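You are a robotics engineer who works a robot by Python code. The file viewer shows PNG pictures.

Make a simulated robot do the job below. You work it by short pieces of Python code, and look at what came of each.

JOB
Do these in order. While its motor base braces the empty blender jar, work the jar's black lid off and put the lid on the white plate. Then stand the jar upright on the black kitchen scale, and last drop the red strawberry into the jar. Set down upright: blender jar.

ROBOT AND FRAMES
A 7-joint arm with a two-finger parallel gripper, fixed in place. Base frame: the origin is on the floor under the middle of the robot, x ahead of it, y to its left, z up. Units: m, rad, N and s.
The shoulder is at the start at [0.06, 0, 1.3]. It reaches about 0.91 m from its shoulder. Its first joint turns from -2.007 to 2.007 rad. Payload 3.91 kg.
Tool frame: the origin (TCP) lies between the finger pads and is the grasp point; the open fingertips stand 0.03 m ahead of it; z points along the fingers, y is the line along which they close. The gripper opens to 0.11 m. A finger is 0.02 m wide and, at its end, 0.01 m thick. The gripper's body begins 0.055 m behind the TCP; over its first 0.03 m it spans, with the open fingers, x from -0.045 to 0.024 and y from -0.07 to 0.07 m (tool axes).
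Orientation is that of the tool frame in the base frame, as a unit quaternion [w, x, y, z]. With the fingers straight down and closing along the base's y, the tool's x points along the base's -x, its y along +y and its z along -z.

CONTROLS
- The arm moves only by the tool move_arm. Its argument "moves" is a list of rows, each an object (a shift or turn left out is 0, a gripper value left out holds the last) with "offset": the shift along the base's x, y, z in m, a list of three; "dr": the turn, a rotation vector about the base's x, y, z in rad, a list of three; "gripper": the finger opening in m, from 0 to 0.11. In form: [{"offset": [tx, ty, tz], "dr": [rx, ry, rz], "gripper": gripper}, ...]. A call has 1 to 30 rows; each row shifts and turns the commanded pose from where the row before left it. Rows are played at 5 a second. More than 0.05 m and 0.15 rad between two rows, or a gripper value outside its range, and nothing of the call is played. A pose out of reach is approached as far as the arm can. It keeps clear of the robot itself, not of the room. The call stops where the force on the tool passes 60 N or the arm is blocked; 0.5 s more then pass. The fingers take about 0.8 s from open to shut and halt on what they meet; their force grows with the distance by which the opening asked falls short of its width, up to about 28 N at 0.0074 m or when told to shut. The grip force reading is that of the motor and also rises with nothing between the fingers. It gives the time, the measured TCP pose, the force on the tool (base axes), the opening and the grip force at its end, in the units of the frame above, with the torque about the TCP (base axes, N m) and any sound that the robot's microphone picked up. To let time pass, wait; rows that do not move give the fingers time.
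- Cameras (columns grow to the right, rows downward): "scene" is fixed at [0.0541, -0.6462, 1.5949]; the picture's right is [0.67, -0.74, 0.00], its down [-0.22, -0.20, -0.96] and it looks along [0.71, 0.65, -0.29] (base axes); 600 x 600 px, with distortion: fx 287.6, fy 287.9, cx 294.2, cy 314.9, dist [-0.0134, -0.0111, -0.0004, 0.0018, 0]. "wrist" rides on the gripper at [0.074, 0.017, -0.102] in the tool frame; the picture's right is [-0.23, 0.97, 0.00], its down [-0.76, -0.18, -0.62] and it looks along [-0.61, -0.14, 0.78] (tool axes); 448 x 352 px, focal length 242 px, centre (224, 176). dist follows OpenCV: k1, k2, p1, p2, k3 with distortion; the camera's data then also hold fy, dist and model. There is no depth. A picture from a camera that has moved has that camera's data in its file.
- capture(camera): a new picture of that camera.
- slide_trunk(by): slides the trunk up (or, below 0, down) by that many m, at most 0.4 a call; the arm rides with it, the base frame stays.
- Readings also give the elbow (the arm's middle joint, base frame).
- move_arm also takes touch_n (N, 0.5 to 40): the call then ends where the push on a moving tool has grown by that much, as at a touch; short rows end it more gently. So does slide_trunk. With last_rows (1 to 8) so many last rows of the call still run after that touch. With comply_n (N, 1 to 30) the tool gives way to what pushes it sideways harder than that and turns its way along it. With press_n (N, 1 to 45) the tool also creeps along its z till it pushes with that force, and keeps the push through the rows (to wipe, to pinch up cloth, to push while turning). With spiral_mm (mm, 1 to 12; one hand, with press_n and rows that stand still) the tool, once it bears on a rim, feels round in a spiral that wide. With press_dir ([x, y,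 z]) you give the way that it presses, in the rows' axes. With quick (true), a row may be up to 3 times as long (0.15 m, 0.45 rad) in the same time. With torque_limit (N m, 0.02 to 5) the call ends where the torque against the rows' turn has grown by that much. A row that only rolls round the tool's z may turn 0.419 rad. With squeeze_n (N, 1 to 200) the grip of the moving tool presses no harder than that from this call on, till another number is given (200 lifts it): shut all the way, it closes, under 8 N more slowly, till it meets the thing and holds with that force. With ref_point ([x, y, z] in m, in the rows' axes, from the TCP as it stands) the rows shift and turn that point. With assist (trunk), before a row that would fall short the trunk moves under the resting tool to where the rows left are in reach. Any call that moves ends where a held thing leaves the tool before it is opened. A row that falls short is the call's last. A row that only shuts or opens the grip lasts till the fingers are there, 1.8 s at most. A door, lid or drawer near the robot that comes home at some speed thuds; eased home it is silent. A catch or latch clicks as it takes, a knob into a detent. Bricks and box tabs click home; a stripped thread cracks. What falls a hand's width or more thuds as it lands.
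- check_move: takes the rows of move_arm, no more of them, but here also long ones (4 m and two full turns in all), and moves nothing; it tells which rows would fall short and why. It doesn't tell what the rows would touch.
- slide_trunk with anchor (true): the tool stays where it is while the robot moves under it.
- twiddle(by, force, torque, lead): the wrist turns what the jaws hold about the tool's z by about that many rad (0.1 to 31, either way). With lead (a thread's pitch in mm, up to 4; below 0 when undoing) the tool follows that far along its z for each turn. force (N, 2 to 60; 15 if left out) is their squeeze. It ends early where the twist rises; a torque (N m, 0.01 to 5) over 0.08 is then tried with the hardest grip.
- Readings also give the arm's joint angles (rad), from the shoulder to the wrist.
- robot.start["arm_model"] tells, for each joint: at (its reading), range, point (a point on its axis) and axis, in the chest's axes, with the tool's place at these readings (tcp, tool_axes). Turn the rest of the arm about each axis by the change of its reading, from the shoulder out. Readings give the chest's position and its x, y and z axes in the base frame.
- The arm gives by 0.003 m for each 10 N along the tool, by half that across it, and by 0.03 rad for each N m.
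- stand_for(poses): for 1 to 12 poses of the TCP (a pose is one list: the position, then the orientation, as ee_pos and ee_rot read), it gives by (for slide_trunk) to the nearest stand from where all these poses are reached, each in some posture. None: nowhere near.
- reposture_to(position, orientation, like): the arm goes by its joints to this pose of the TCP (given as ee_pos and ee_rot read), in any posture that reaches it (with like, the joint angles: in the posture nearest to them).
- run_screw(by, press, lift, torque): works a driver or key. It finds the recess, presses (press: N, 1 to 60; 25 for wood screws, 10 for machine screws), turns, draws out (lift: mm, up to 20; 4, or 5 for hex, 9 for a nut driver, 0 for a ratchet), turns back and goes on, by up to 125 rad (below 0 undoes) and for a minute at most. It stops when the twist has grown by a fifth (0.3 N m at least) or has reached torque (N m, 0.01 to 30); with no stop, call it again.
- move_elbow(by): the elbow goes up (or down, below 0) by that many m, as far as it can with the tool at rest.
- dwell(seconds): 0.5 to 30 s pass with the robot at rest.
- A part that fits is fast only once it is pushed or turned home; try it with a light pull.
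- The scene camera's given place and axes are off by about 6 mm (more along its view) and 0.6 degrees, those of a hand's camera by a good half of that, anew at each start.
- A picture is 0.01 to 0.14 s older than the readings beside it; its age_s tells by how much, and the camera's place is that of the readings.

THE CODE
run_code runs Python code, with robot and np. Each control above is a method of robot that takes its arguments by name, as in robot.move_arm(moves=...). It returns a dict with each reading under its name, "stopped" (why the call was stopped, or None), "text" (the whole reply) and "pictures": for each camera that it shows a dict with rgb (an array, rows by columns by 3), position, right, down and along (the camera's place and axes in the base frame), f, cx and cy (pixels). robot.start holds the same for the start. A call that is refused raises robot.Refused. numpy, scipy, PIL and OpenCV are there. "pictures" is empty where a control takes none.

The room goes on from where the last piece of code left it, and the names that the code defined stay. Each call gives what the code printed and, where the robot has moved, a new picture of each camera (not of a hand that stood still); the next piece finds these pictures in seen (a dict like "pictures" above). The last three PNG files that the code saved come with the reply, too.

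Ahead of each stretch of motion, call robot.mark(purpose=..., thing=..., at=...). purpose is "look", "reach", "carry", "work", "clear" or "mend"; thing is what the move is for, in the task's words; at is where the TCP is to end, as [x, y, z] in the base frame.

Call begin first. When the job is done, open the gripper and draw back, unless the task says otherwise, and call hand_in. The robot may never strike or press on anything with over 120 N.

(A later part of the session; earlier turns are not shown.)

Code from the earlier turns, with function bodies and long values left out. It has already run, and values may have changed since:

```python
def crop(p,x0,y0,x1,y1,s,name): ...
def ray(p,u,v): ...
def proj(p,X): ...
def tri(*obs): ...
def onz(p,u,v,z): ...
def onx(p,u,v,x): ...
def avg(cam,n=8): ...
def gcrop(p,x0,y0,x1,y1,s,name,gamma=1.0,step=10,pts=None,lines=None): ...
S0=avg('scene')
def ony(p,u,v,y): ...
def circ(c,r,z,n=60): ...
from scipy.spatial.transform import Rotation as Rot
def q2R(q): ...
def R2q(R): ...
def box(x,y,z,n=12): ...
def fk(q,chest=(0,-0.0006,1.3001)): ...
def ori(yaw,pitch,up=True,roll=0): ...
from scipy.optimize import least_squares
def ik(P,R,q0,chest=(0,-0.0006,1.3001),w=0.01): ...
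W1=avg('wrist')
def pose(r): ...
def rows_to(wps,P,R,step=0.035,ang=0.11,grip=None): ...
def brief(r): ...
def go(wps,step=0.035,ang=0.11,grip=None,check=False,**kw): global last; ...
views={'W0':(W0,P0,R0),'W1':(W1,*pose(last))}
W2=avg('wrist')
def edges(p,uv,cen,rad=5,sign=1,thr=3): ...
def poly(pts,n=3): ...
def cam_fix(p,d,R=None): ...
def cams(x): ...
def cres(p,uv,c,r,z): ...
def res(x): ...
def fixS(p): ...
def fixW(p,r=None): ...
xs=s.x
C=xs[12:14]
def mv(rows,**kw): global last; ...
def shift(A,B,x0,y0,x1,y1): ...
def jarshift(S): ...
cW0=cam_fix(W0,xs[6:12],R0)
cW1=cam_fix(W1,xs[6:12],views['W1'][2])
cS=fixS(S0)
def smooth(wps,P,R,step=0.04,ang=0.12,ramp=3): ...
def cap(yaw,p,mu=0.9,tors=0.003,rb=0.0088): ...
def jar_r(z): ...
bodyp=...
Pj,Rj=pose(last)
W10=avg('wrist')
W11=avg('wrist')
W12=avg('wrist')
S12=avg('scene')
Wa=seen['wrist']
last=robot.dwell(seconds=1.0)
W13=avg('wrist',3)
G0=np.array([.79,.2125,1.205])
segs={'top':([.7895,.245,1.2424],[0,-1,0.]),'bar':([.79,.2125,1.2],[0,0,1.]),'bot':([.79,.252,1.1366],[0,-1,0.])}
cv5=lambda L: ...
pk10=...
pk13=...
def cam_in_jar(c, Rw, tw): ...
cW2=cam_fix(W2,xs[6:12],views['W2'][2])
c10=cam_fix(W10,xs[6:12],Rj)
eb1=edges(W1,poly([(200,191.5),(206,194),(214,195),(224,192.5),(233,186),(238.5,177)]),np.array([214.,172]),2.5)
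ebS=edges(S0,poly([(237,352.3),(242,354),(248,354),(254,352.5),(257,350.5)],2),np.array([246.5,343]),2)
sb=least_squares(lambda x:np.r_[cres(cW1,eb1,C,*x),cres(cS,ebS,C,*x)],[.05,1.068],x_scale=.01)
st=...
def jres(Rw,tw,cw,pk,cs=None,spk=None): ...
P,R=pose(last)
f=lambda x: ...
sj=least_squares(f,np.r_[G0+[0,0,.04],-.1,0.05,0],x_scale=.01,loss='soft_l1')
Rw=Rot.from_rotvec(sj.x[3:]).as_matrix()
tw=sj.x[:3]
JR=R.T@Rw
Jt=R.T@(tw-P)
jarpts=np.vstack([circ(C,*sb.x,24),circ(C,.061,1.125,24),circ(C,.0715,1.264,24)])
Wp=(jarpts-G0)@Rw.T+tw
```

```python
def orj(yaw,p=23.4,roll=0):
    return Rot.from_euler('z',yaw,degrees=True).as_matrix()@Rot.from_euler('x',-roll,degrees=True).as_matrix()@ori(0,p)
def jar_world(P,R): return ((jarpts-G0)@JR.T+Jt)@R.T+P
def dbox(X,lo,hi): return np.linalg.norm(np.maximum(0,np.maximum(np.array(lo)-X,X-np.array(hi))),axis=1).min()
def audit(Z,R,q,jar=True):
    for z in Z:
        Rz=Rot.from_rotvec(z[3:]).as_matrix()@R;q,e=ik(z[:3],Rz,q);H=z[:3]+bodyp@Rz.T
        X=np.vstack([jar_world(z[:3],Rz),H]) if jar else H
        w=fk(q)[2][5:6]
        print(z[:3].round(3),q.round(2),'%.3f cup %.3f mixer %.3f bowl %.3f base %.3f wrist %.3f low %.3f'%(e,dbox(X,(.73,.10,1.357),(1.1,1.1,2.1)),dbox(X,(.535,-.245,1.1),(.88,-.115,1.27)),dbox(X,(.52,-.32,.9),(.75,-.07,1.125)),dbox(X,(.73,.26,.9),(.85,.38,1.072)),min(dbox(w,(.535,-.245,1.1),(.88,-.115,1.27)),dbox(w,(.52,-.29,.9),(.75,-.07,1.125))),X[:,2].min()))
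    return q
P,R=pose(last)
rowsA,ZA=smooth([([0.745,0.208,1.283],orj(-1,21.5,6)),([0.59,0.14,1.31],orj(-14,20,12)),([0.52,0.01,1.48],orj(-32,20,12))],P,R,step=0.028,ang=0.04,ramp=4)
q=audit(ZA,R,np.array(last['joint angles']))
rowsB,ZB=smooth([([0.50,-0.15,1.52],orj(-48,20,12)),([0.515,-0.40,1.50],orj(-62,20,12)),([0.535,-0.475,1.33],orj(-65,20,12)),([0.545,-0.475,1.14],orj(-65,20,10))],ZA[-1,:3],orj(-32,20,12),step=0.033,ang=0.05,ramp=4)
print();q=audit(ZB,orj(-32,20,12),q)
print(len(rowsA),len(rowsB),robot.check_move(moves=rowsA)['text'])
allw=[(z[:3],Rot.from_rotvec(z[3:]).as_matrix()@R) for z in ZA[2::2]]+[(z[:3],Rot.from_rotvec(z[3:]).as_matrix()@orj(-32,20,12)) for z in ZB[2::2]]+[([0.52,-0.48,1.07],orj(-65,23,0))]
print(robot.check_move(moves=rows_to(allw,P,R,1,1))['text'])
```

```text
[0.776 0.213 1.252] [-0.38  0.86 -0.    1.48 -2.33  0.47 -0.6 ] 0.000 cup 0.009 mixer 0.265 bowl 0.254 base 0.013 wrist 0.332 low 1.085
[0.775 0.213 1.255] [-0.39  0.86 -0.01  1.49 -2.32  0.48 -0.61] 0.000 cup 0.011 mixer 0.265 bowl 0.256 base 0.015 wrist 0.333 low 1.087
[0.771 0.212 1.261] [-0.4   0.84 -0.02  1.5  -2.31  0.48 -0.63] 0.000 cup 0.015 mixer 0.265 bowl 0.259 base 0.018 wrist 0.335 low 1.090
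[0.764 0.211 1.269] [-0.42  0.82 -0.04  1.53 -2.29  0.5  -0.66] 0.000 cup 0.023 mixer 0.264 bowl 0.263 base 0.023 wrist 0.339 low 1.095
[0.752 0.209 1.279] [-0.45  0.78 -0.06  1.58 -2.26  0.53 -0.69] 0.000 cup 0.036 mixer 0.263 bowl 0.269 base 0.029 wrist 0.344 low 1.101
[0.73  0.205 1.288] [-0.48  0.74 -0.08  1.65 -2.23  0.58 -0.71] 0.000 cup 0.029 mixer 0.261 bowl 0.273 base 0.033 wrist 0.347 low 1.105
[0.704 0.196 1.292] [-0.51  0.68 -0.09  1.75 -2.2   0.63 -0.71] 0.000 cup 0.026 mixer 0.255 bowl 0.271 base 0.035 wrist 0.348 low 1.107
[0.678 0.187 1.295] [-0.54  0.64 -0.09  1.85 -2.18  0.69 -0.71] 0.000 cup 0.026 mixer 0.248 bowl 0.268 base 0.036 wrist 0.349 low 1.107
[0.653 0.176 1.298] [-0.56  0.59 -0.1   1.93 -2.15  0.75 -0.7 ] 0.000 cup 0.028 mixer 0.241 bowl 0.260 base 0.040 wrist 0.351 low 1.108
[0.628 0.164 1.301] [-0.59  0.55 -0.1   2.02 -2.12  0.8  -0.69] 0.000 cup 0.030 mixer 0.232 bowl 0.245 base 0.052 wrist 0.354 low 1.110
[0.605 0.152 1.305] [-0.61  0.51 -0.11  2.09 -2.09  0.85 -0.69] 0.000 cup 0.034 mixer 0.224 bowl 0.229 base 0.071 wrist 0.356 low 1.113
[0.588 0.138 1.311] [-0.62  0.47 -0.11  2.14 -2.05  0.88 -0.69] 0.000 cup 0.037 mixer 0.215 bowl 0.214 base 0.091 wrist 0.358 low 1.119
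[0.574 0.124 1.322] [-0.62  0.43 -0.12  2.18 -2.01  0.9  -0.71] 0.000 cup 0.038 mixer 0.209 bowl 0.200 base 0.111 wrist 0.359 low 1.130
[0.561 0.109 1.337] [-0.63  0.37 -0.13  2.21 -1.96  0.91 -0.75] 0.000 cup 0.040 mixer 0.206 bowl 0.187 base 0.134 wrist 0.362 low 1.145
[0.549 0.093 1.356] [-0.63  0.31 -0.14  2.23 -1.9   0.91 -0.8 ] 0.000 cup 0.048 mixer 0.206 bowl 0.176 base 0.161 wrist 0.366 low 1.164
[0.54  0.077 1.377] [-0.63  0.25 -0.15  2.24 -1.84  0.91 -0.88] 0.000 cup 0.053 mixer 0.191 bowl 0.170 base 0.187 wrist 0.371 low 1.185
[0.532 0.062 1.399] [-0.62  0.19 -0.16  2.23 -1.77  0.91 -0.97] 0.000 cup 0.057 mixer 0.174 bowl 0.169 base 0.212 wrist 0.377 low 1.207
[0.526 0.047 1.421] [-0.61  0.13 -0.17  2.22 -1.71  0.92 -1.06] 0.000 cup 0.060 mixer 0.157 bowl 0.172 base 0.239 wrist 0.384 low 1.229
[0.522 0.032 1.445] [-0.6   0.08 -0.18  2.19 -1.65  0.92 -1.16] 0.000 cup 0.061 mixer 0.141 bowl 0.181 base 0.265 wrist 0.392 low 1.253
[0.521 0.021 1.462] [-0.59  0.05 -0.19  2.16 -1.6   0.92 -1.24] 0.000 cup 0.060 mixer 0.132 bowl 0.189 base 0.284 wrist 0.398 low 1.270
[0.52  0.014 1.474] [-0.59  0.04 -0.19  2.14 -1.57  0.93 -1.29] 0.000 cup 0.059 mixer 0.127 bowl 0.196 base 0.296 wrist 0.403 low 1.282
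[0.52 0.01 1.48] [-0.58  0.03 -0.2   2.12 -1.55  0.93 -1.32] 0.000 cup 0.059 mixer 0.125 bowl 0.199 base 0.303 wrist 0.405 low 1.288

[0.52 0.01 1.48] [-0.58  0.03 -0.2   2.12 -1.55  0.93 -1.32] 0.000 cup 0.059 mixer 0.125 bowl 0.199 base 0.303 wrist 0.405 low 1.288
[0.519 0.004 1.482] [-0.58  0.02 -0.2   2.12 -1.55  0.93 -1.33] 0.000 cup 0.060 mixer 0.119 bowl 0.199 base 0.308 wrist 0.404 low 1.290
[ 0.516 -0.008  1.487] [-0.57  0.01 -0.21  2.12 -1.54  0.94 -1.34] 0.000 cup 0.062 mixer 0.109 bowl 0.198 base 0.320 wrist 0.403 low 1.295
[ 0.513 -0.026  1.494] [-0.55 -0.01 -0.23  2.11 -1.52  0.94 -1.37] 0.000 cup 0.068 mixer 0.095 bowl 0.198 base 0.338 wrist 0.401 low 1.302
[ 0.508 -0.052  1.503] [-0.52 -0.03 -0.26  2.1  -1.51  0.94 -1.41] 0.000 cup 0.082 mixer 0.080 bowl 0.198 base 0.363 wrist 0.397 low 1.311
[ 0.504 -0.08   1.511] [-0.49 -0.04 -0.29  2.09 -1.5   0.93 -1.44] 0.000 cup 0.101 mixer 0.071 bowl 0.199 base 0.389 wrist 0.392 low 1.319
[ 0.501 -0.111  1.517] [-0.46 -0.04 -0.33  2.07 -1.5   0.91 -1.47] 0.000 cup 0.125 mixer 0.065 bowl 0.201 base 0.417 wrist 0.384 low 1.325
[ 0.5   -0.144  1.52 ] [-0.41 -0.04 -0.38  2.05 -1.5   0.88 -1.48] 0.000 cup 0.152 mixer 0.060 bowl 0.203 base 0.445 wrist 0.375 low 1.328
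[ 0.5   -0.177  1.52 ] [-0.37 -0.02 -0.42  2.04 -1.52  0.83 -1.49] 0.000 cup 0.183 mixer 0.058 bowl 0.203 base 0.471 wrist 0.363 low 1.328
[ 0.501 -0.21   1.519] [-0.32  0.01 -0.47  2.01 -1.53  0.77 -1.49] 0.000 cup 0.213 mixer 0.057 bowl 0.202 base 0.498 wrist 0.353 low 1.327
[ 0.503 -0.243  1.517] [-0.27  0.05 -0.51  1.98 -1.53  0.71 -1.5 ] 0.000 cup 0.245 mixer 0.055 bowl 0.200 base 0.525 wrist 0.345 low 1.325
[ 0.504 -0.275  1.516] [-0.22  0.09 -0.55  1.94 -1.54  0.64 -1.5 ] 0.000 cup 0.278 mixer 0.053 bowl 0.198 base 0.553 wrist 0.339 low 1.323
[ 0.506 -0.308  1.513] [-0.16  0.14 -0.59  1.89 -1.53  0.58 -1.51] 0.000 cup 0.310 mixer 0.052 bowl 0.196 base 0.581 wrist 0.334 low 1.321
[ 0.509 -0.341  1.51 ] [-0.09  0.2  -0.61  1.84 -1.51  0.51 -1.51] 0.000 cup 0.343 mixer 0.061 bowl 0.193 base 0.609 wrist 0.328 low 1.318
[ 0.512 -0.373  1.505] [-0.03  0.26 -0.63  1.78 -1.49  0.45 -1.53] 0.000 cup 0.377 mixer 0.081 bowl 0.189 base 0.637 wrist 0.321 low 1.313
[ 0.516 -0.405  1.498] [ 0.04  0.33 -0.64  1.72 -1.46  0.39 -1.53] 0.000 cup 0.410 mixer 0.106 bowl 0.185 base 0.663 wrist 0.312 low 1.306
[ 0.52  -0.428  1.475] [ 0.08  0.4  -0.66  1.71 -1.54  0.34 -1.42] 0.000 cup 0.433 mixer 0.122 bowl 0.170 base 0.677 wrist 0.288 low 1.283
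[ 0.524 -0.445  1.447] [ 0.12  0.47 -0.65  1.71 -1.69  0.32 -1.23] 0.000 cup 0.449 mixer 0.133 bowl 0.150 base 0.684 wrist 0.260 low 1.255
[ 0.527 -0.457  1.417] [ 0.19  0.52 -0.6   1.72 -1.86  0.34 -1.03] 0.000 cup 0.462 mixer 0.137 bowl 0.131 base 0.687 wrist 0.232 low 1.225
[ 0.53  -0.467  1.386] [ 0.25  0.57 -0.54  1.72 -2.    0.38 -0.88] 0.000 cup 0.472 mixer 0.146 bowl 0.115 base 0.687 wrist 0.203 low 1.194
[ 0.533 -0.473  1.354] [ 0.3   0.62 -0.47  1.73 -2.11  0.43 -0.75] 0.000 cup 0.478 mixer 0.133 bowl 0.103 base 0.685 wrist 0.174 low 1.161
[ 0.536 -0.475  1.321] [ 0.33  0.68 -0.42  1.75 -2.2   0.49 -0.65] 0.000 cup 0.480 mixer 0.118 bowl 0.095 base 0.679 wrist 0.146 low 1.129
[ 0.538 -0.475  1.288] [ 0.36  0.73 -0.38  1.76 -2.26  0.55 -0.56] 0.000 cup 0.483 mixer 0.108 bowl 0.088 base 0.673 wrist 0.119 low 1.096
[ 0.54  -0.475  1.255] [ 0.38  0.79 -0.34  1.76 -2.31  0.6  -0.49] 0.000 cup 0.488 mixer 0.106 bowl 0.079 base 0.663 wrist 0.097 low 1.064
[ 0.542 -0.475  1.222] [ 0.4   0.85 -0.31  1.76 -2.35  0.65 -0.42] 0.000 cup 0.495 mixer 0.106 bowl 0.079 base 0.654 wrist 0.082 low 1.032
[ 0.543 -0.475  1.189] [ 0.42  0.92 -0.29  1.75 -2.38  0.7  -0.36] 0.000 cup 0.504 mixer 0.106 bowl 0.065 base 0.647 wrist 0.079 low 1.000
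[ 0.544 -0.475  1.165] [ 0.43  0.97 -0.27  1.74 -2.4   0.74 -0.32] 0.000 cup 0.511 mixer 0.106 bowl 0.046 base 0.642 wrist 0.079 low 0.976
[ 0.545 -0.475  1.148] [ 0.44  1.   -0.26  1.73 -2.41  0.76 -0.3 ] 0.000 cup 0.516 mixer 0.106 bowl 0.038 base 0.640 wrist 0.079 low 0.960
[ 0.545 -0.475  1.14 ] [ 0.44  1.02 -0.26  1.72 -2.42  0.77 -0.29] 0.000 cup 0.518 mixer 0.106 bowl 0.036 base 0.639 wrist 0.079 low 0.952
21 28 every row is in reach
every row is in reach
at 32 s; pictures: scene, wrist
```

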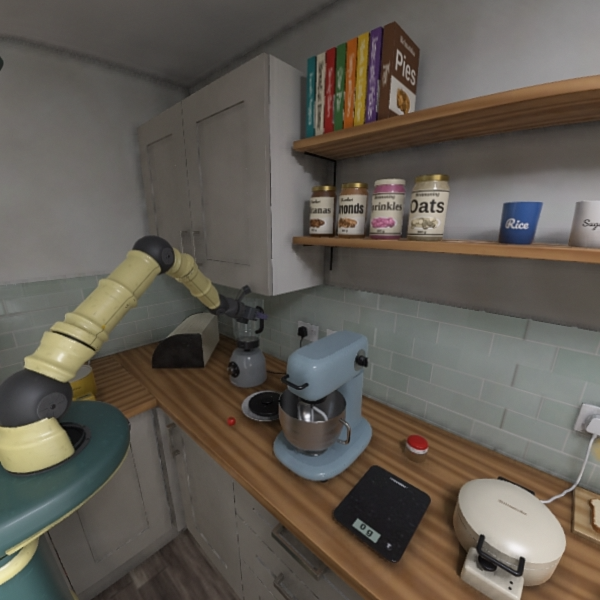

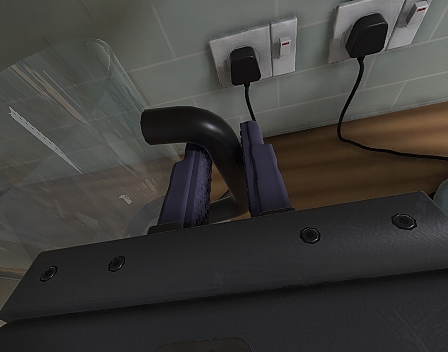

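```python
mv(rowsA);print(last['elbow'],last['chest position'])
W14=avg('wrist',4);S14=avg('scene',6)
print('slip',shift(W13,W14,135,100,175,150))
P,R=pose(last)
gcrop(W14,60,30,300,240,5,'b.png',0.6,step=20)
gcrop(S14,180,220,300,395,6,'c.png',0.6,pts=proj(cS,jar_world(P,R)))
```

```text
stop None P [0.5203, 0.0112, 1.4825] yaw -35.7 pitch 19.6 roll 10.9 F [0.5, -1.4, -7.7] T [-0.39, 0.43, -0.01] gap 0.0188 27.6 q [-0.565, 0.016, -0.178, 2.122, -1.548, 0.925, -1.314] []
[0.0988, 0.0169, 1.689] [0.0004, -0.0011, 1.2988]
slip (array([ 0.96, -4.65]), 0.964)
at 37 s; pictures: scene, wrist, b.png, c.png
```

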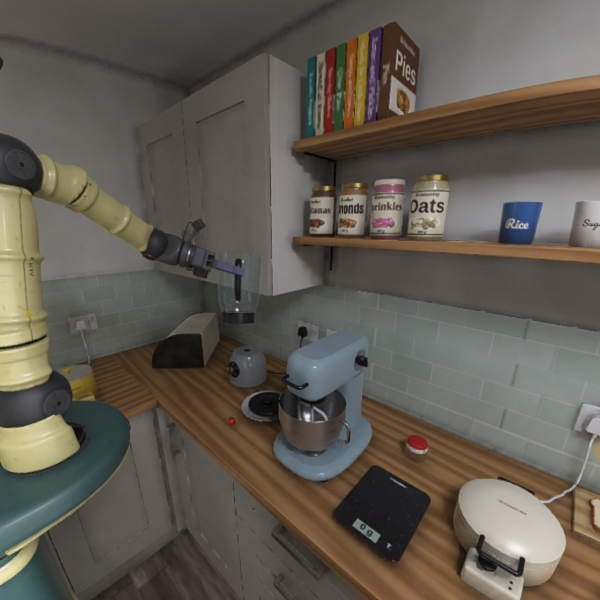

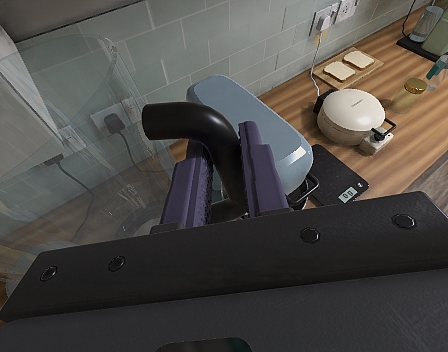

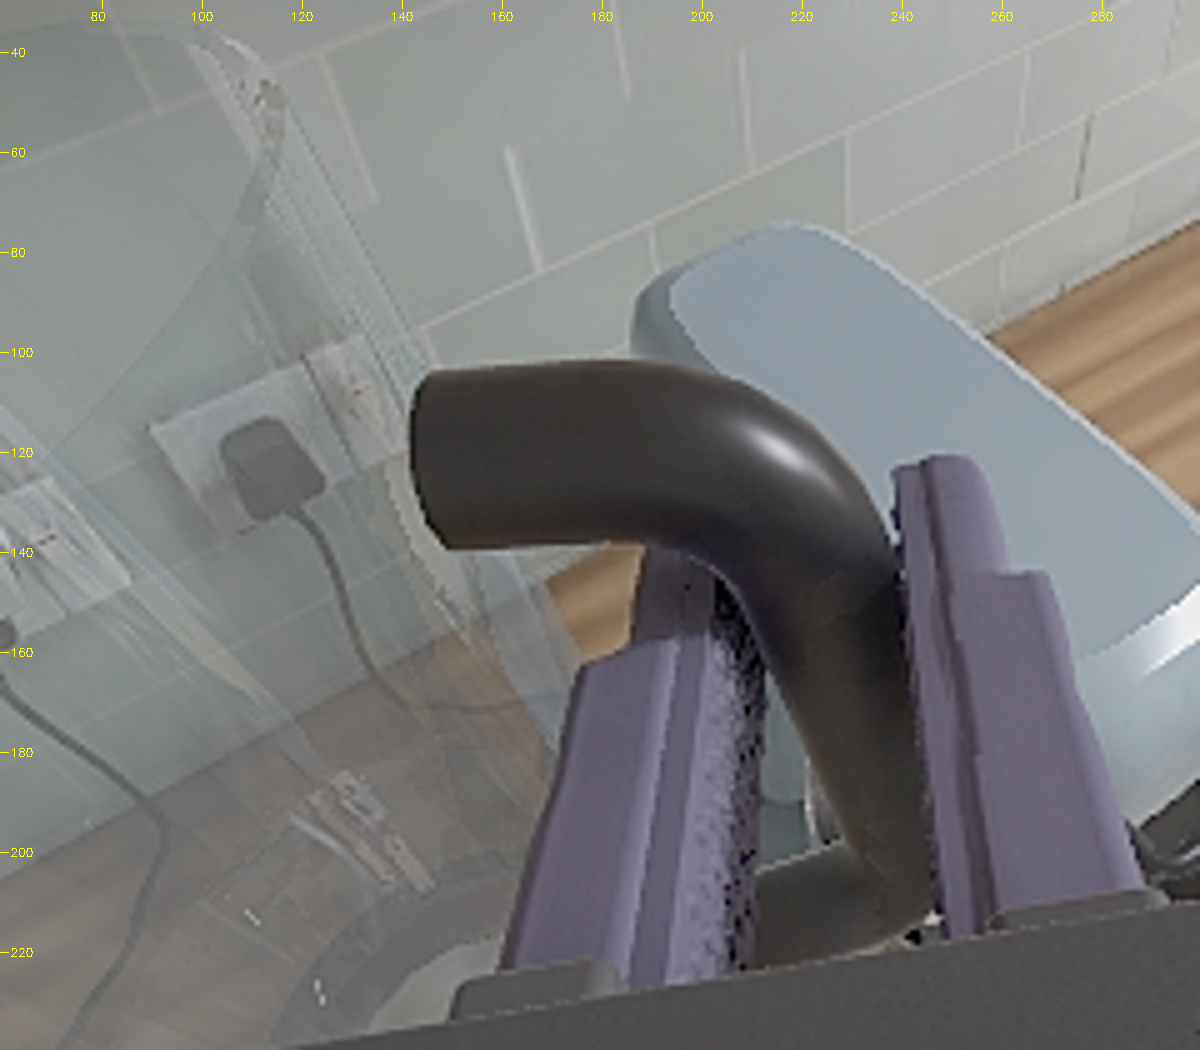

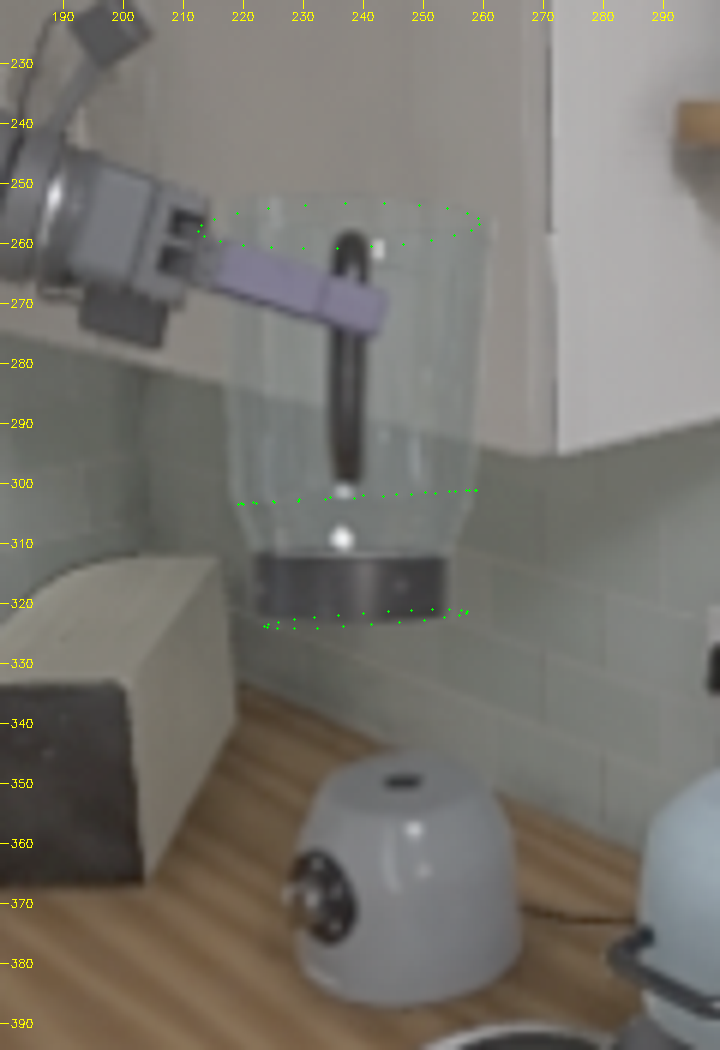

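```python
P,R=pose(last)
rowsB,ZB=smooth([([0.50,-0.15,1.52],orj(-48,20,12)),([0.515,-0.40,1.50],orj(-62,20,12)),([0.535,-0.475,1.33],orj(-65,20,11)),([0.545,-0.478,1.14],orj(-65,19,7))],P,R,step=0.033,ang=0.05,ramp=4)
mv(rowsB);print(last['elbow'],last['chest position'])
W15=avg('wrist',4);S15=avg('scene',6)
print('slip',shift(W14,W15,135,100,175,150))
P,R=pose(last)
gcrop(W15,60,30,300,240,5,'b.png',0.6,step=20)
gcrop(S15,290,370,470,580,5,'c.png',0.6,pts=proj(cS,jar_world(P,R)))
```

```text
stop None P [0.5444, -0.479, 1.1387] yaw -67.4 pitch 18.7 roll 7.0 F [-0.2, 0.3, -7.3] T [-0.16, 0.57, 0.0] gap 0.0188 27.6 q [0.454, 1.023, -0.257, 1.726, -2.468, 0.791, -0.204] []
[0.3673, -0.1643, 1.4721] [0.0013, -0.0008, 1.2982]
slip (array([-0.01, -0.04]), 0.92)
at 43 s; pictures: scene, wrist, b.png, c.png
```

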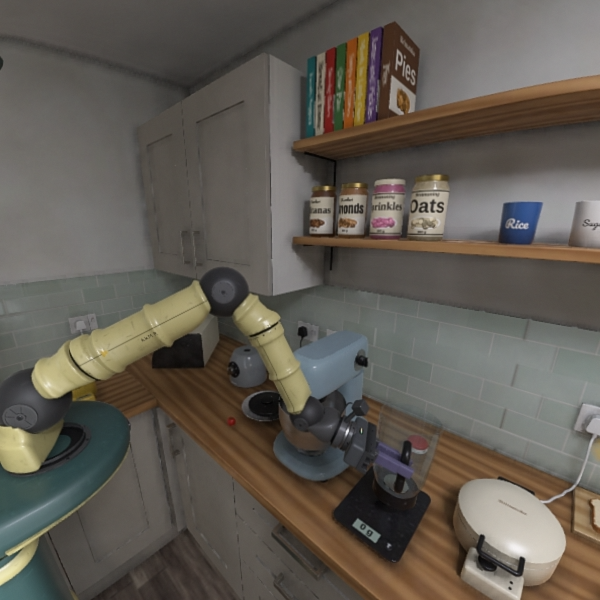

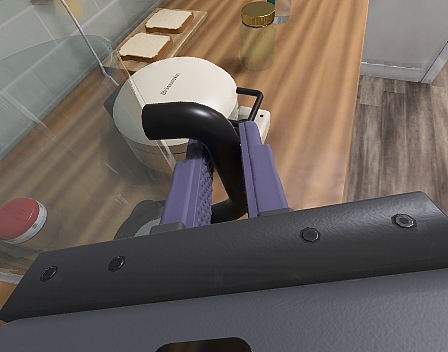

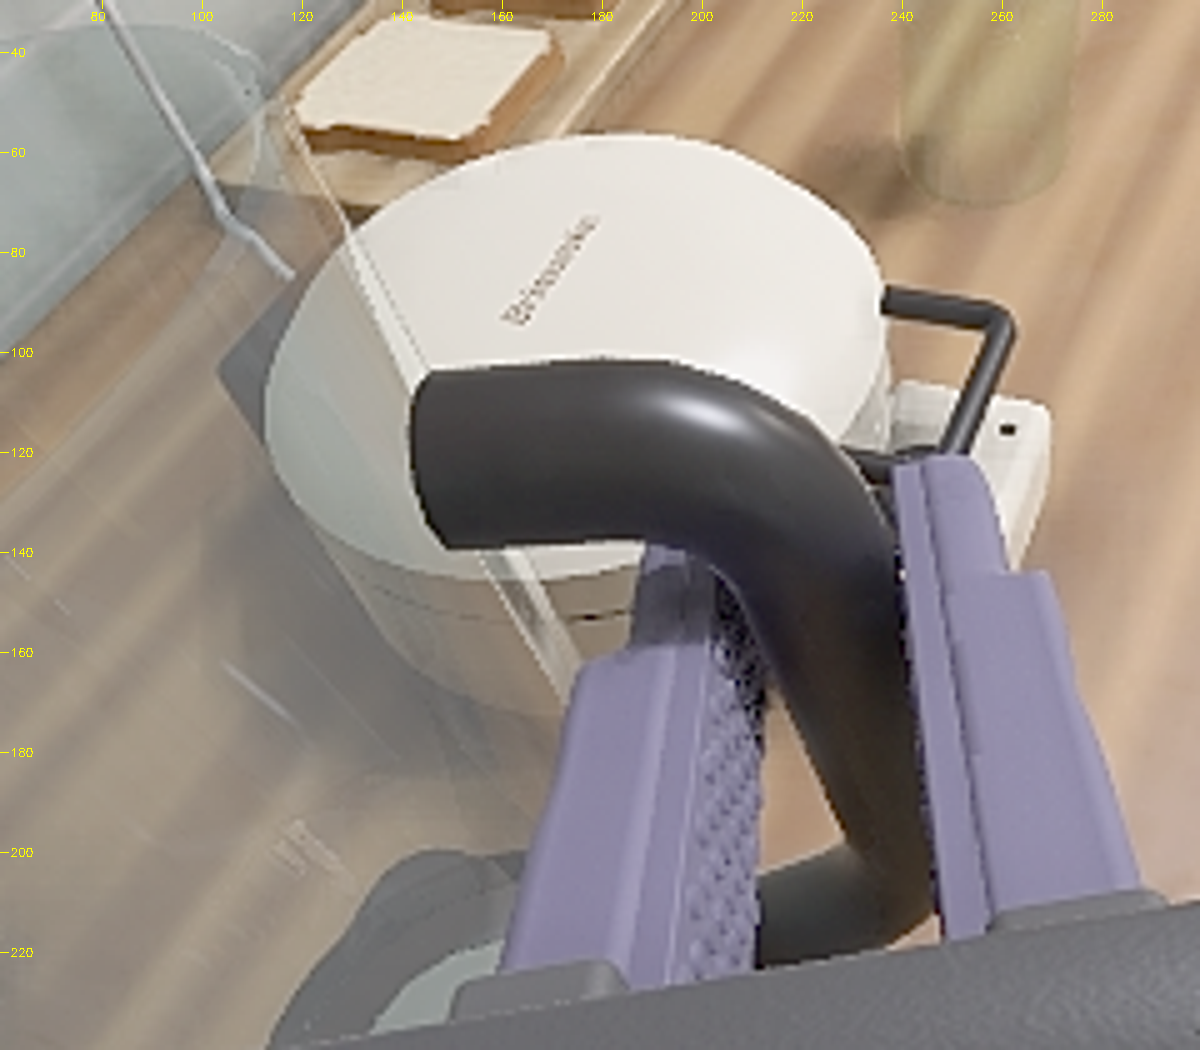

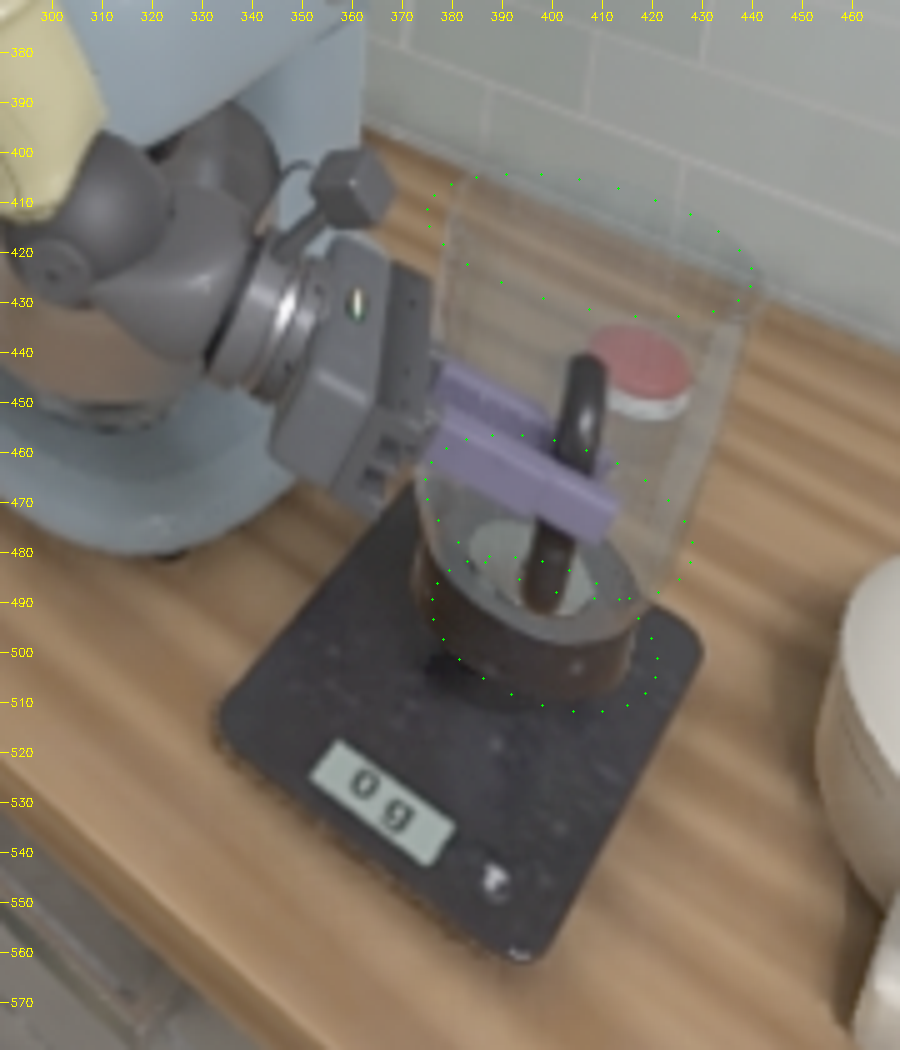

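```python
P15,R15=pose(last)
P14=np.array([0.5203,0.0112,1.4825]);
Mc=lambda p:np.stack([p['right'],p['down'],p['along']],1)
R14=Mc(W14)@np.linalg.inv(Mc(W15))@R15
cvs=lambda L,x0,y0,s:np.array([(x0+x/s-.5,y0+y/s-.5) for x,y in L])
k14=lambda L:cvs(L,180,220,6);k15=lambda L:cvs(L,290,370,5)
pk14={'top':cv5([(450,370),(570,363),(470,548),(600,542)]),'bar':cv5([(775,680),(840,825)]),'bot':cv5([(770,868),(830,845),(770,967),(860,946)]),'col':cv5([(275,1025),(310,960),(380,900),(450,867),(520,851)])}
# refine the handle model on the seated close view
def setsegs(v):
    segs['top']=([.7895,.245,1.2424+v[0]],[0,-1,v[1]]);segs['bar']=([.79,.2125+v[2],1.2],[0,0,1.]);segs['bot']=([.79,.252,1.1366+v[3]],[0,-1,v[4]])
def f0(v): setsegs(v);return np.r_[jres(np.eye(3),G0,c10,pk10),v/[.004,.2,.002,.004,.2]]
s0=least_squares(f0,np.zeros(5),x_scale=.01);setsegs(s0.x);print(s0.x,s0.fun.round(1))
def f(x):
    JR=Rot.from_rotvec(x[3:6]).as_matrix()@Rj.T;Jt=x[:3];rc,zb,zt=x[6:9]
    r=list(jres(R15@JR,P15+R15@Jt,fixW(W15),pk14)/2)
    a=cam_in_jar(cS,R14@JR,P14+R14@Jt);b=cam_in_jar(cS,R15@JR,P15+R15@Jt)
    r+=list((proj(a,[*C,zt])[0]-k14([(349,554)])[0])/.5)+list((proj(a,[*C,zb])[0]-k14([(350.5,619)])[0])/.5)
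    pr=proj(a,circ(C,rc,zt));r.append((np.ptp(pr[:,0])-194/6)/.5)
    r+=list(cres(b,k15([(430,638),(470,672),(530,695),(590,697),(622,678)]),C,rc,zb)/.7)
    r+=list(cres(b,k15([(440,570),(490,620),(550,638),(610,637),(638,605)]),C,rc,zt)/.7)
    for c,uvs in [(a,k14([(349.5,260),(347,350),(346,450)])),(b,k15([(580,420),(552,545),(545,590)]))]:
        for uv in uvs:
            o,d=ray(c,*uv);n=np.cross(d,[0,0,1]);n/=np.linalg.norm(n);r.append(n@(G0-o)/.0012)
    r+=[(rc-.0515)/.002,(zb-1.062)/.002,(zt-1.09)/.003,Jt[1]/.0007]
    return np.array(r)
sj=least_squares(f,np.r_[Jt,0,0,0,.052,1.062,1.089],x_scale=.01,loss='soft_l1');print(sj.x,np.degrees(sj.x[3:6]),sj.fun.round(1))
JR=Rot.from_rotvec(sj.x[3:6]).as_matrix()@Rj.T;Jt=sj.x[:3]
jarpts=np.vstack([circ(C,sj.x[6],sj.x[7],24),circ(C,sj.x[6],sj.x[8],24),circ(C,.0715,1.264,24)])
foot_t=JR@(np.array([*C,sj.x[7]])-G0)+Jt
ax=(R15@JR)[:,2];print('axis',ax,'in hand heading frame (fwd,left) deg',np.degrees(Rot.from_euler('z',65,degrees=True).apply(ax)[:2]),'foot',P15+R15@foot_t,'low',jar_world(P15,R15)[:,2].min())
gcrop(S15,290,370,470,580,5,'c.png',0.6,pts=proj(cS,jar_world(P15,R15)))
gcrop(S14,180,220,300,395,6,'a.png',0.6,pts=proj(cS,jar_world(P14,R14)))
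```

```text
[-0.001  -0.1231 -0.0007  0.0027  0.3135] [-0.1  0.  -0.2  0.2 -0.6  0.4 -0.1  0.7  0.4  0.1 -3.1  2.   1.7  0.3  0.1 -0.3 -0.6 -0.3  0.7  1.6]
[-0.0028  0.      0.0152 -0.0789 -0.1387 -0.0013  0.0507  1.0552  1.0874] [-4.5206 -7.9458 -0.0764] [ 0.2 -0.2 -0.6 -0.1  0.3  0.5 -1.  -0.5 -0.7 -0.3  0.2  1.   0.6  0.2  0.2 -0.4  1.5 -1.2  0.3  1.2  2.   1.3  0.1 -0.2 -0.1  0.4  1.7  0.3  0.1 -1.1 -0.6
 -0.1 -0.2  0.   0.8  0.1 -0.4 -3.4 -0.9  0. ]
axis [0.1632 0.0058 0.9866] in hand heading frame (fwd,left) deg [3.6512 8.6144] foot [ 0.6257 -0.4557  0.9665] low 0.958234860937467
at 43 s; pictures: c.png, a.png
```

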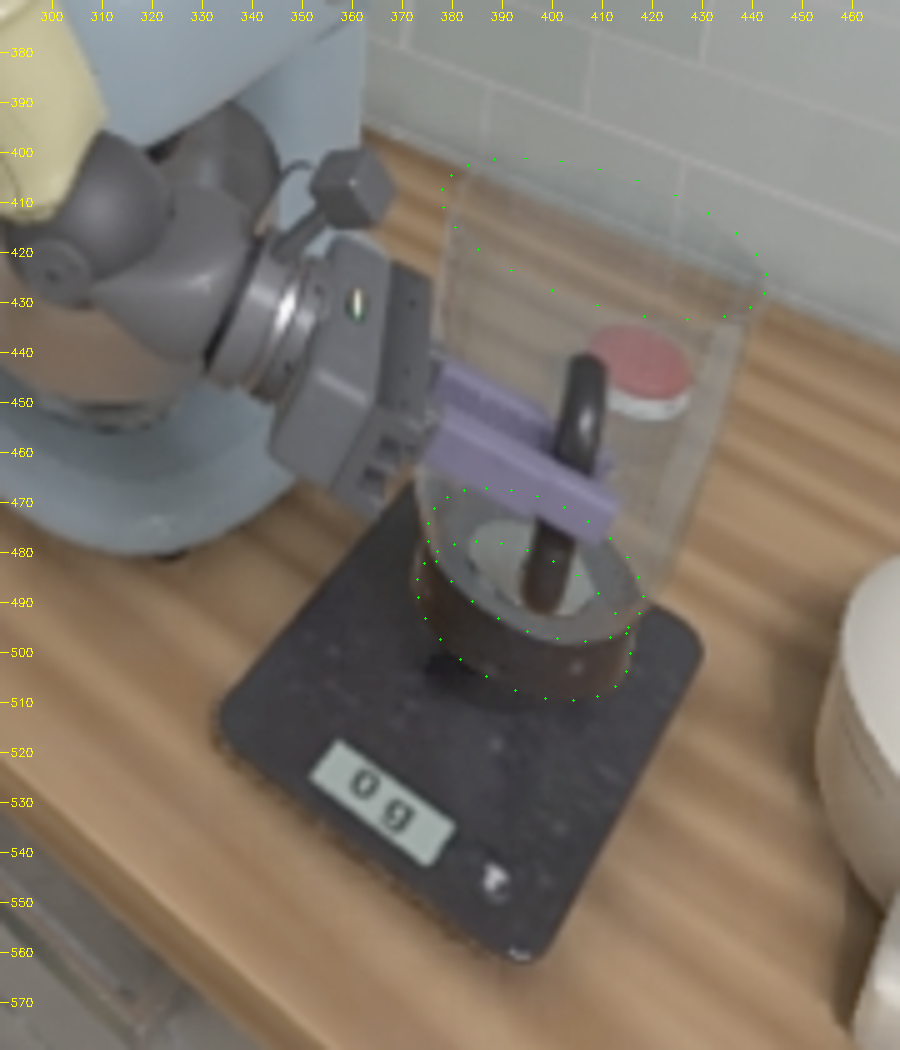

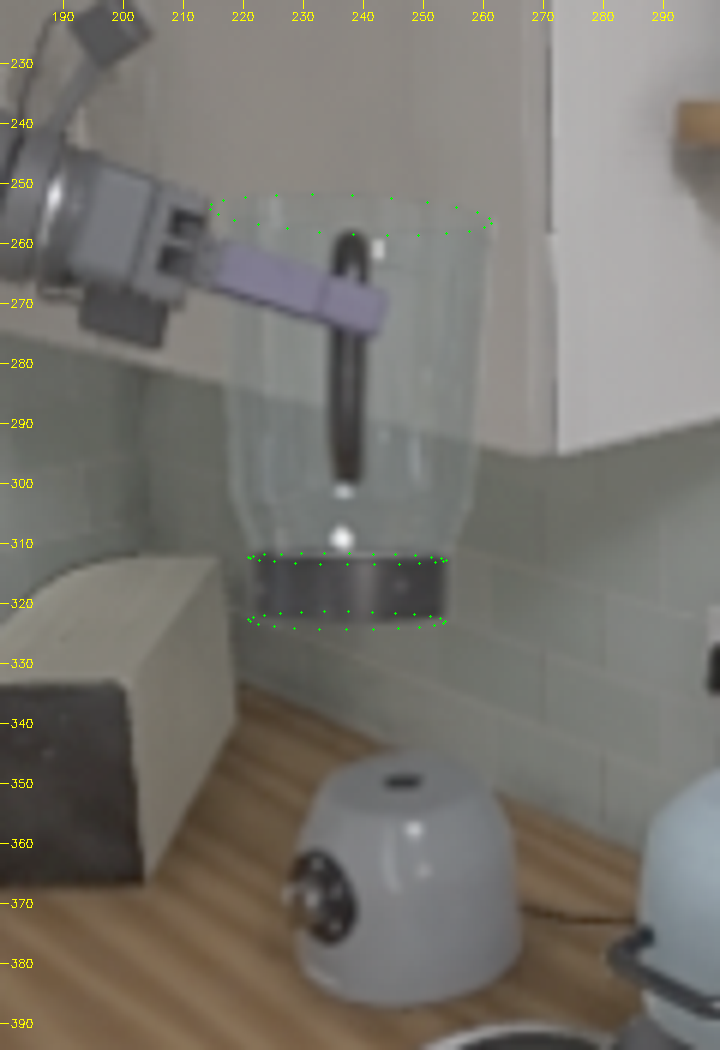

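```python
rv=np.cross(ax,[0,0,1]);rv=rv/np.linalg.norm(rv)*np.arccos(ax[2])
Rt=Rot.from_rotvec(rv*0.95).as_matrix()@R15
Pt=np.array([0.621,-0.440,0.926])-Rt@foot_t;print(Pt)
rows,Z=smooth([(Pt+[0,0,0.018],Rt)],P15,R15,step=0.012,ang=0.035,ramp=2)
audit(np.vstack([Z[::2],Z[-1]-[0,0,.018,0,0,0]]),R15,np.array(last['joint angles']))
t=robot.check_move(moves=rows+[{'offset':[0,0,-0.03]}])['text'];print(t)
if 'every row' in t:
    robot.mark(purpose='carry',thing='blender jar',at=Pt.tolist())
    mv(rows)
    mv([{'offset':[0,0,-0.003]}]*10,touch_n=5)
    W16=avg('wrist',4);S16=avg('scene',6)
    print('slip',shift(W15,W16,135,100,175,150))
    P,R=pose(last);print('foot',P+R@foot_t,(R@JR)[:,2])
    gcrop(S16,290,370,470,580,5,'c.png',0.6,pts=proj(cS,jar_world(P,R)))
```

```text
[ 0.514  -0.4642  1.0834]
[ 0.544 -0.479  1.139] [ 0.45  1.03 -0.26  1.72 -2.47  0.79 -0.2 ] 0.000 cup 0.522 mixer 0.110 bowl 0.039 base 0.643 wrist 0.085 low 0.958
[ 0.535 -0.475  1.128] [ 0.48  1.04 -0.23  1.76 -2.52  0.86 -0.12] 0.000 cup 0.521 mixer 0.106 bowl 0.032 base 0.641 wrist 0.090 low 0.953
[ 0.523 -0.469  1.113] [ 0.5   1.07 -0.2   1.81 -2.57  0.96 -0.02] 0.000 cup 0.521 mixer 0.100 bowl 0.025 base 0.637 wrist 0.091 low 0.948
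[ 0.514 -0.464  1.101] [ 0.52  1.09 -0.19  1.84 -2.61  1.03  0.05] 0.000 cup 0.521 mixer 0.096 bowl 0.021 base 0.636 wrist 0.095 low 0.944
[ 0.514 -0.464  1.083] [ 0.52  1.13 -0.18  1.81 -2.61  1.04  0.06] 0.000 cup 0.528 mixer 0.097 bowl 0.021 base 0.635 wrist 0.091 low 0.926
every row is in reach
stop None P [0.5133, -0.463, 1.102] yaw -65.1 pitch 15.5 roll -1.1 F [0.2, 0.7, -7.2] T [-0.17, 0.69, 0.02] gap 0.0188 28.3 q [0.515, 1.08, -0.188, 1.841, -2.604, 1.023, 0.049] []
stop stopped in row 9: the force on the tool changed by as much as was asked; the commanded pose now lies on the row's line, as far along as the tool got P [0.513, -0.4637, 1.0823] yaw -64.9 pitch 15.1 roll -1.7 F [-0.5, 0.2, -6.3] T [-0.13, 0.55, -0.01] gap 0.0183 28.1 q [0.52, 1.136, -0.183, 1.817, -2.609, 1.056, 0.079] []
slip (array([-0.28, -0.02]), 0.909)
foot [ 0.6216 -0.44    0.9259] [-0.0015  0.0019  1.    ]
at 48 s; pictures: scene, wrist, c.png
```

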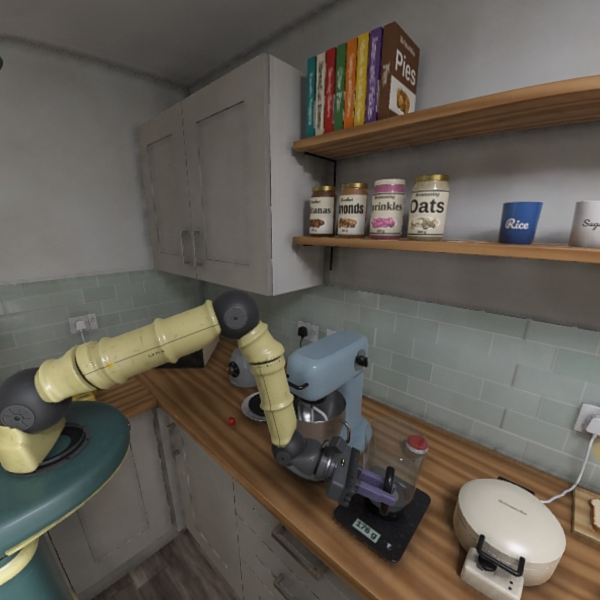

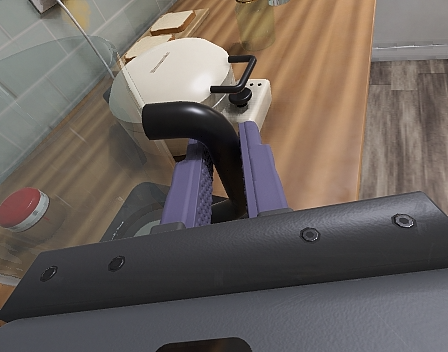

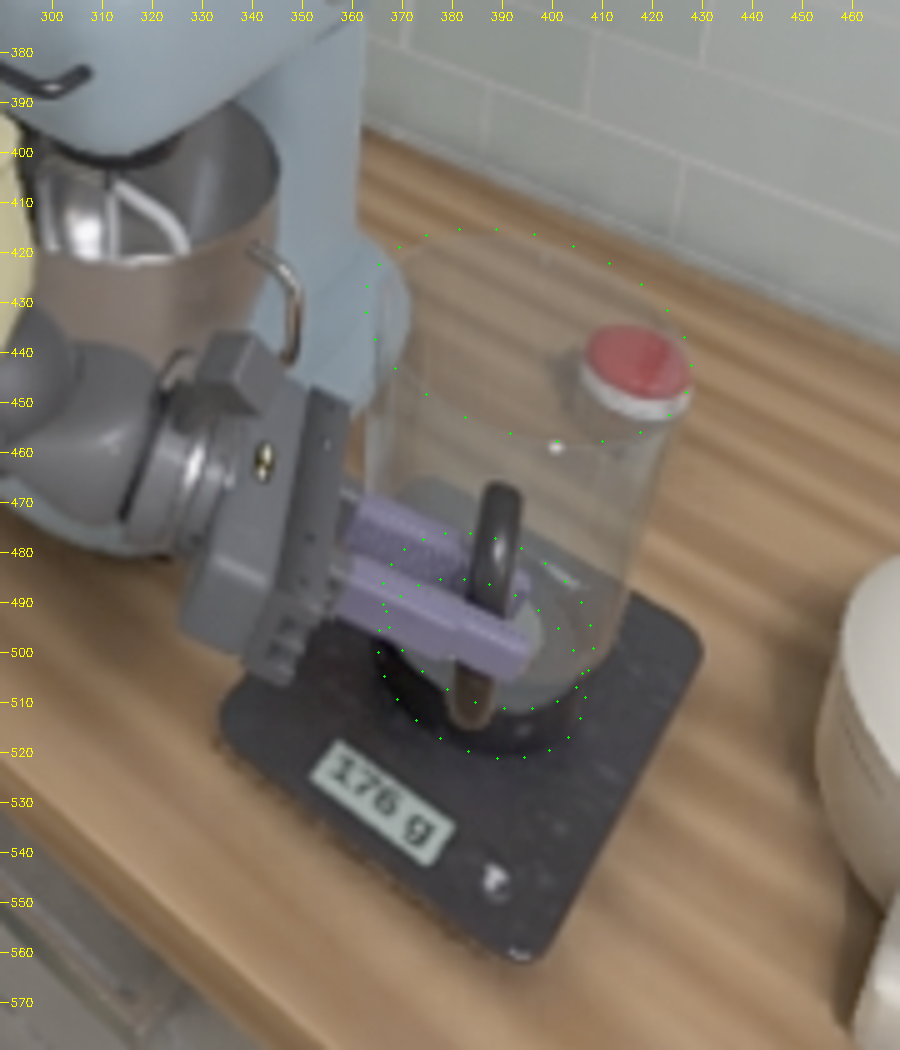

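```python
mv([{'offset':[0,0,-0.001]}]*2)
P,R=pose(last)
Pb=P-R[:,2]*0.055
robot.mark(purpose='clear',thing='blender jar',at=Pb.tolist())
mv([{'gripper':0.042}])
S17=avg('scene',6);W17=avg('wrist',3)
gcrop(S17,290,370,470,580,5,'c.png',0.6)
P,R=pose(last)
B=np.array([0.5497,0.1192,0.921]);Rb=ori(-70,88)
rowsC,ZC=smooth([(P-R[:,2]*0.025,R),(P-R[:,2]*0.055,R),([0.425,-0.27,1.125],ori(-68,40)),([0.42,-0.07,1.11],ori(-70,70)),([0.49,0.08,1.06],ori(-70,86)),(B+[0,0,0.085],Rb)],P,R,step=0.04,ang=0.12,ramp=3)
q=audit(ZC,R,np.array(last['joint angles']),jar=False)
print(len(rowsC),robot.check_move(moves=rowsC+[{'offset':[0,0,-0.07]}])['text'])
```

```text
stop None P [0.5131, -0.4643, 1.0816] yaw -64.6 pitch 15.1 roll -1.8 F [0.3, 0.3, -2.3] T [-0.16, 0.19, 0.04] gap 0.0183 27.8 q [0.522, 1.136, -0.183, 1.815, -2.615, 1.054, 0.08] []
stop None P [0.5136, -0.4638, 1.0809] yaw -64.8 pitch 15.3 roll -1.3 F [-0.9, 0.6, -0.6] T [0.02, 0.03, 0.02] gap 0.0422 0.1 q [0.52, 1.138, -0.187, 1.812, -2.609, 1.047, 0.072] []
[ 0.514 -0.464  1.081] [ 0.52  1.14 -0.19  1.81 -2.61  1.05  0.07] 0.000 cup 0.543 mixer 0.097 bowl 0.020 base 0.635 wrist 0.091 low 1.055
[ 0.508 -0.453  1.084] [ 0.5   1.12 -0.18  1.86 -2.6   1.08  0.08] 0.000 cup 0.534 mixer 0.086 bowl 0.009 base 0.626 wrist 0.097 low 1.059
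[ 0.498 -0.43   1.091] [ 0.48  1.09 -0.17  1.95 -2.59  1.13  0.1 ] 0.000 cup 0.517 mixer 0.067 bowl 0.005 base 0.609 wrist 0.108 low 1.066
[ 0.481 -0.396  1.101] [ 0.44  1.04 -0.16  2.07 -2.56  1.18  0.12] 0.000 cup 0.494 mixer 0.051 bowl 0.006 base 0.584 wrist 0.127 low 1.076
[ 0.462 -0.364  1.11 ] [ 0.42  0.96 -0.13  2.19 -2.53  1.15  0.12] 0.000 cup 0.474 mixer 0.053 bowl 0.023 base 0.565 wrist 0.149 low 1.092
[ 0.444 -0.332  1.118] [ 0.4   0.87 -0.1   2.29 -2.49  1.06  0.1 ] 0.000 cup 0.456 mixer 0.056 bowl 0.041 base 0.549 wrist 0.164 low 1.109
[ 0.432 -0.303  1.123] [ 0.38  0.79 -0.08  2.36 -2.43  0.95  0.06] 0.000 cup 0.440 mixer 0.059 bowl 0.054 base 0.534 wrist 0.169 low 1.124
[ 0.425 -0.268  1.125] [ 0.34  0.72 -0.05  2.4  -2.33  0.82  0.  ] 0.000 cup 0.420 mixer 0.062 bowl 0.062 base 0.514 wrist 0.169 low 1.136
[ 0.423 -0.229  1.124] [ 0.28  0.67 -0.02  2.41 -2.2   0.71 -0.06] 0.000 cup 0.396 mixer 0.062 bowl 0.064 base 0.488 wrist 0.164 low 1.144
[ 0.422 -0.19   1.122] [ 0.22  0.63 -0.    2.42 -2.05  0.6  -0.14] 0.000 cup 0.375 mixer 0.060 bowl 0.065 base 0.464 wrist 0.163 low 1.150
[ 0.421 -0.152  1.119] [ 0.17  0.61  0.02  2.41 -1.88  0.51 -0.24] 0.000 cup 0.356 mixer 0.059 bowl 0.065 base 0.441 wrist 0.166 low 1.153
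[ 0.42  -0.113  1.115] [ 0.13  0.59  0.06  2.4  -1.69  0.44 -0.36] 0.000 cup 0.339 mixer 0.063 bowl 0.064 base 0.417 wrist 0.171 low 1.154
[ 0.42  -0.074  1.111] [ 0.12  0.59  0.13  2.39 -1.5   0.41 -0.48] 0.000 cup 0.324 mixer 0.081 bowl 0.063 base 0.391 wrist 0.180 low 1.154
[ 0.425 -0.037  1.104] [ 0.14  0.61  0.23  2.35 -1.33  0.41 -0.59] 0.000 cup 0.309 mixer 0.097 bowl 0.070 base 0.362 wrist 0.187 low 1.151
[ 0.437 -0.001  1.095] [ 0.16  0.66  0.33  2.29 -1.19  0.43 -0.67] 0.000 cup 0.292 mixer 0.090 bowl 0.086 base 0.330 wrist 0.192 low 1.144
[0.454 0.032 1.084] [ 0.17  0.72  0.41  2.2  -1.09  0.46 -0.74] 0.000 cup 0.276 mixer 0.089 bowl 0.089 base 0.296 wrist 0.197 low 1.135
[0.475 0.062 1.071] [ 0.16  0.8   0.47  2.11 -1.03  0.5  -0.79] 0.000 cup 0.264 mixer 0.097 bowl 0.082 base 0.260 wrist 0.206 low 1.124
[0.498 0.088 1.054] [ 0.14  0.88  0.5   2.   -0.99  0.53 -0.82] 0.000 cup 0.259 mixer 0.110 bowl 0.082 base 0.225 wrist 0.217 low 1.107
[0.523 0.106 1.031] [ 0.12  0.98  0.51  1.88 -0.97  0.57 -0.85] 0.000 cup 0.262 mixer 0.121 bowl 0.081 base 0.191 wrist 0.215 low 1.085
[0.541 0.115 1.014] [ 0.11  1.04  0.52  1.79 -0.96  0.59 -0.88] 0.000 cup 0.267 mixer 0.129 bowl 0.085 base 0.171 wrist 0.214 low 1.069
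[0.55  0.119 1.006] [ 0.1   1.07  0.52  1.74 -0.96  0.61 -0.89] 0.000 cup 0.271 mixer 0.133 bowl 0.088 base 0.162 wrist 0.214 low 1.060
20 every row is in reach
at 50 s; pictures: scene, wrist, c.png
```

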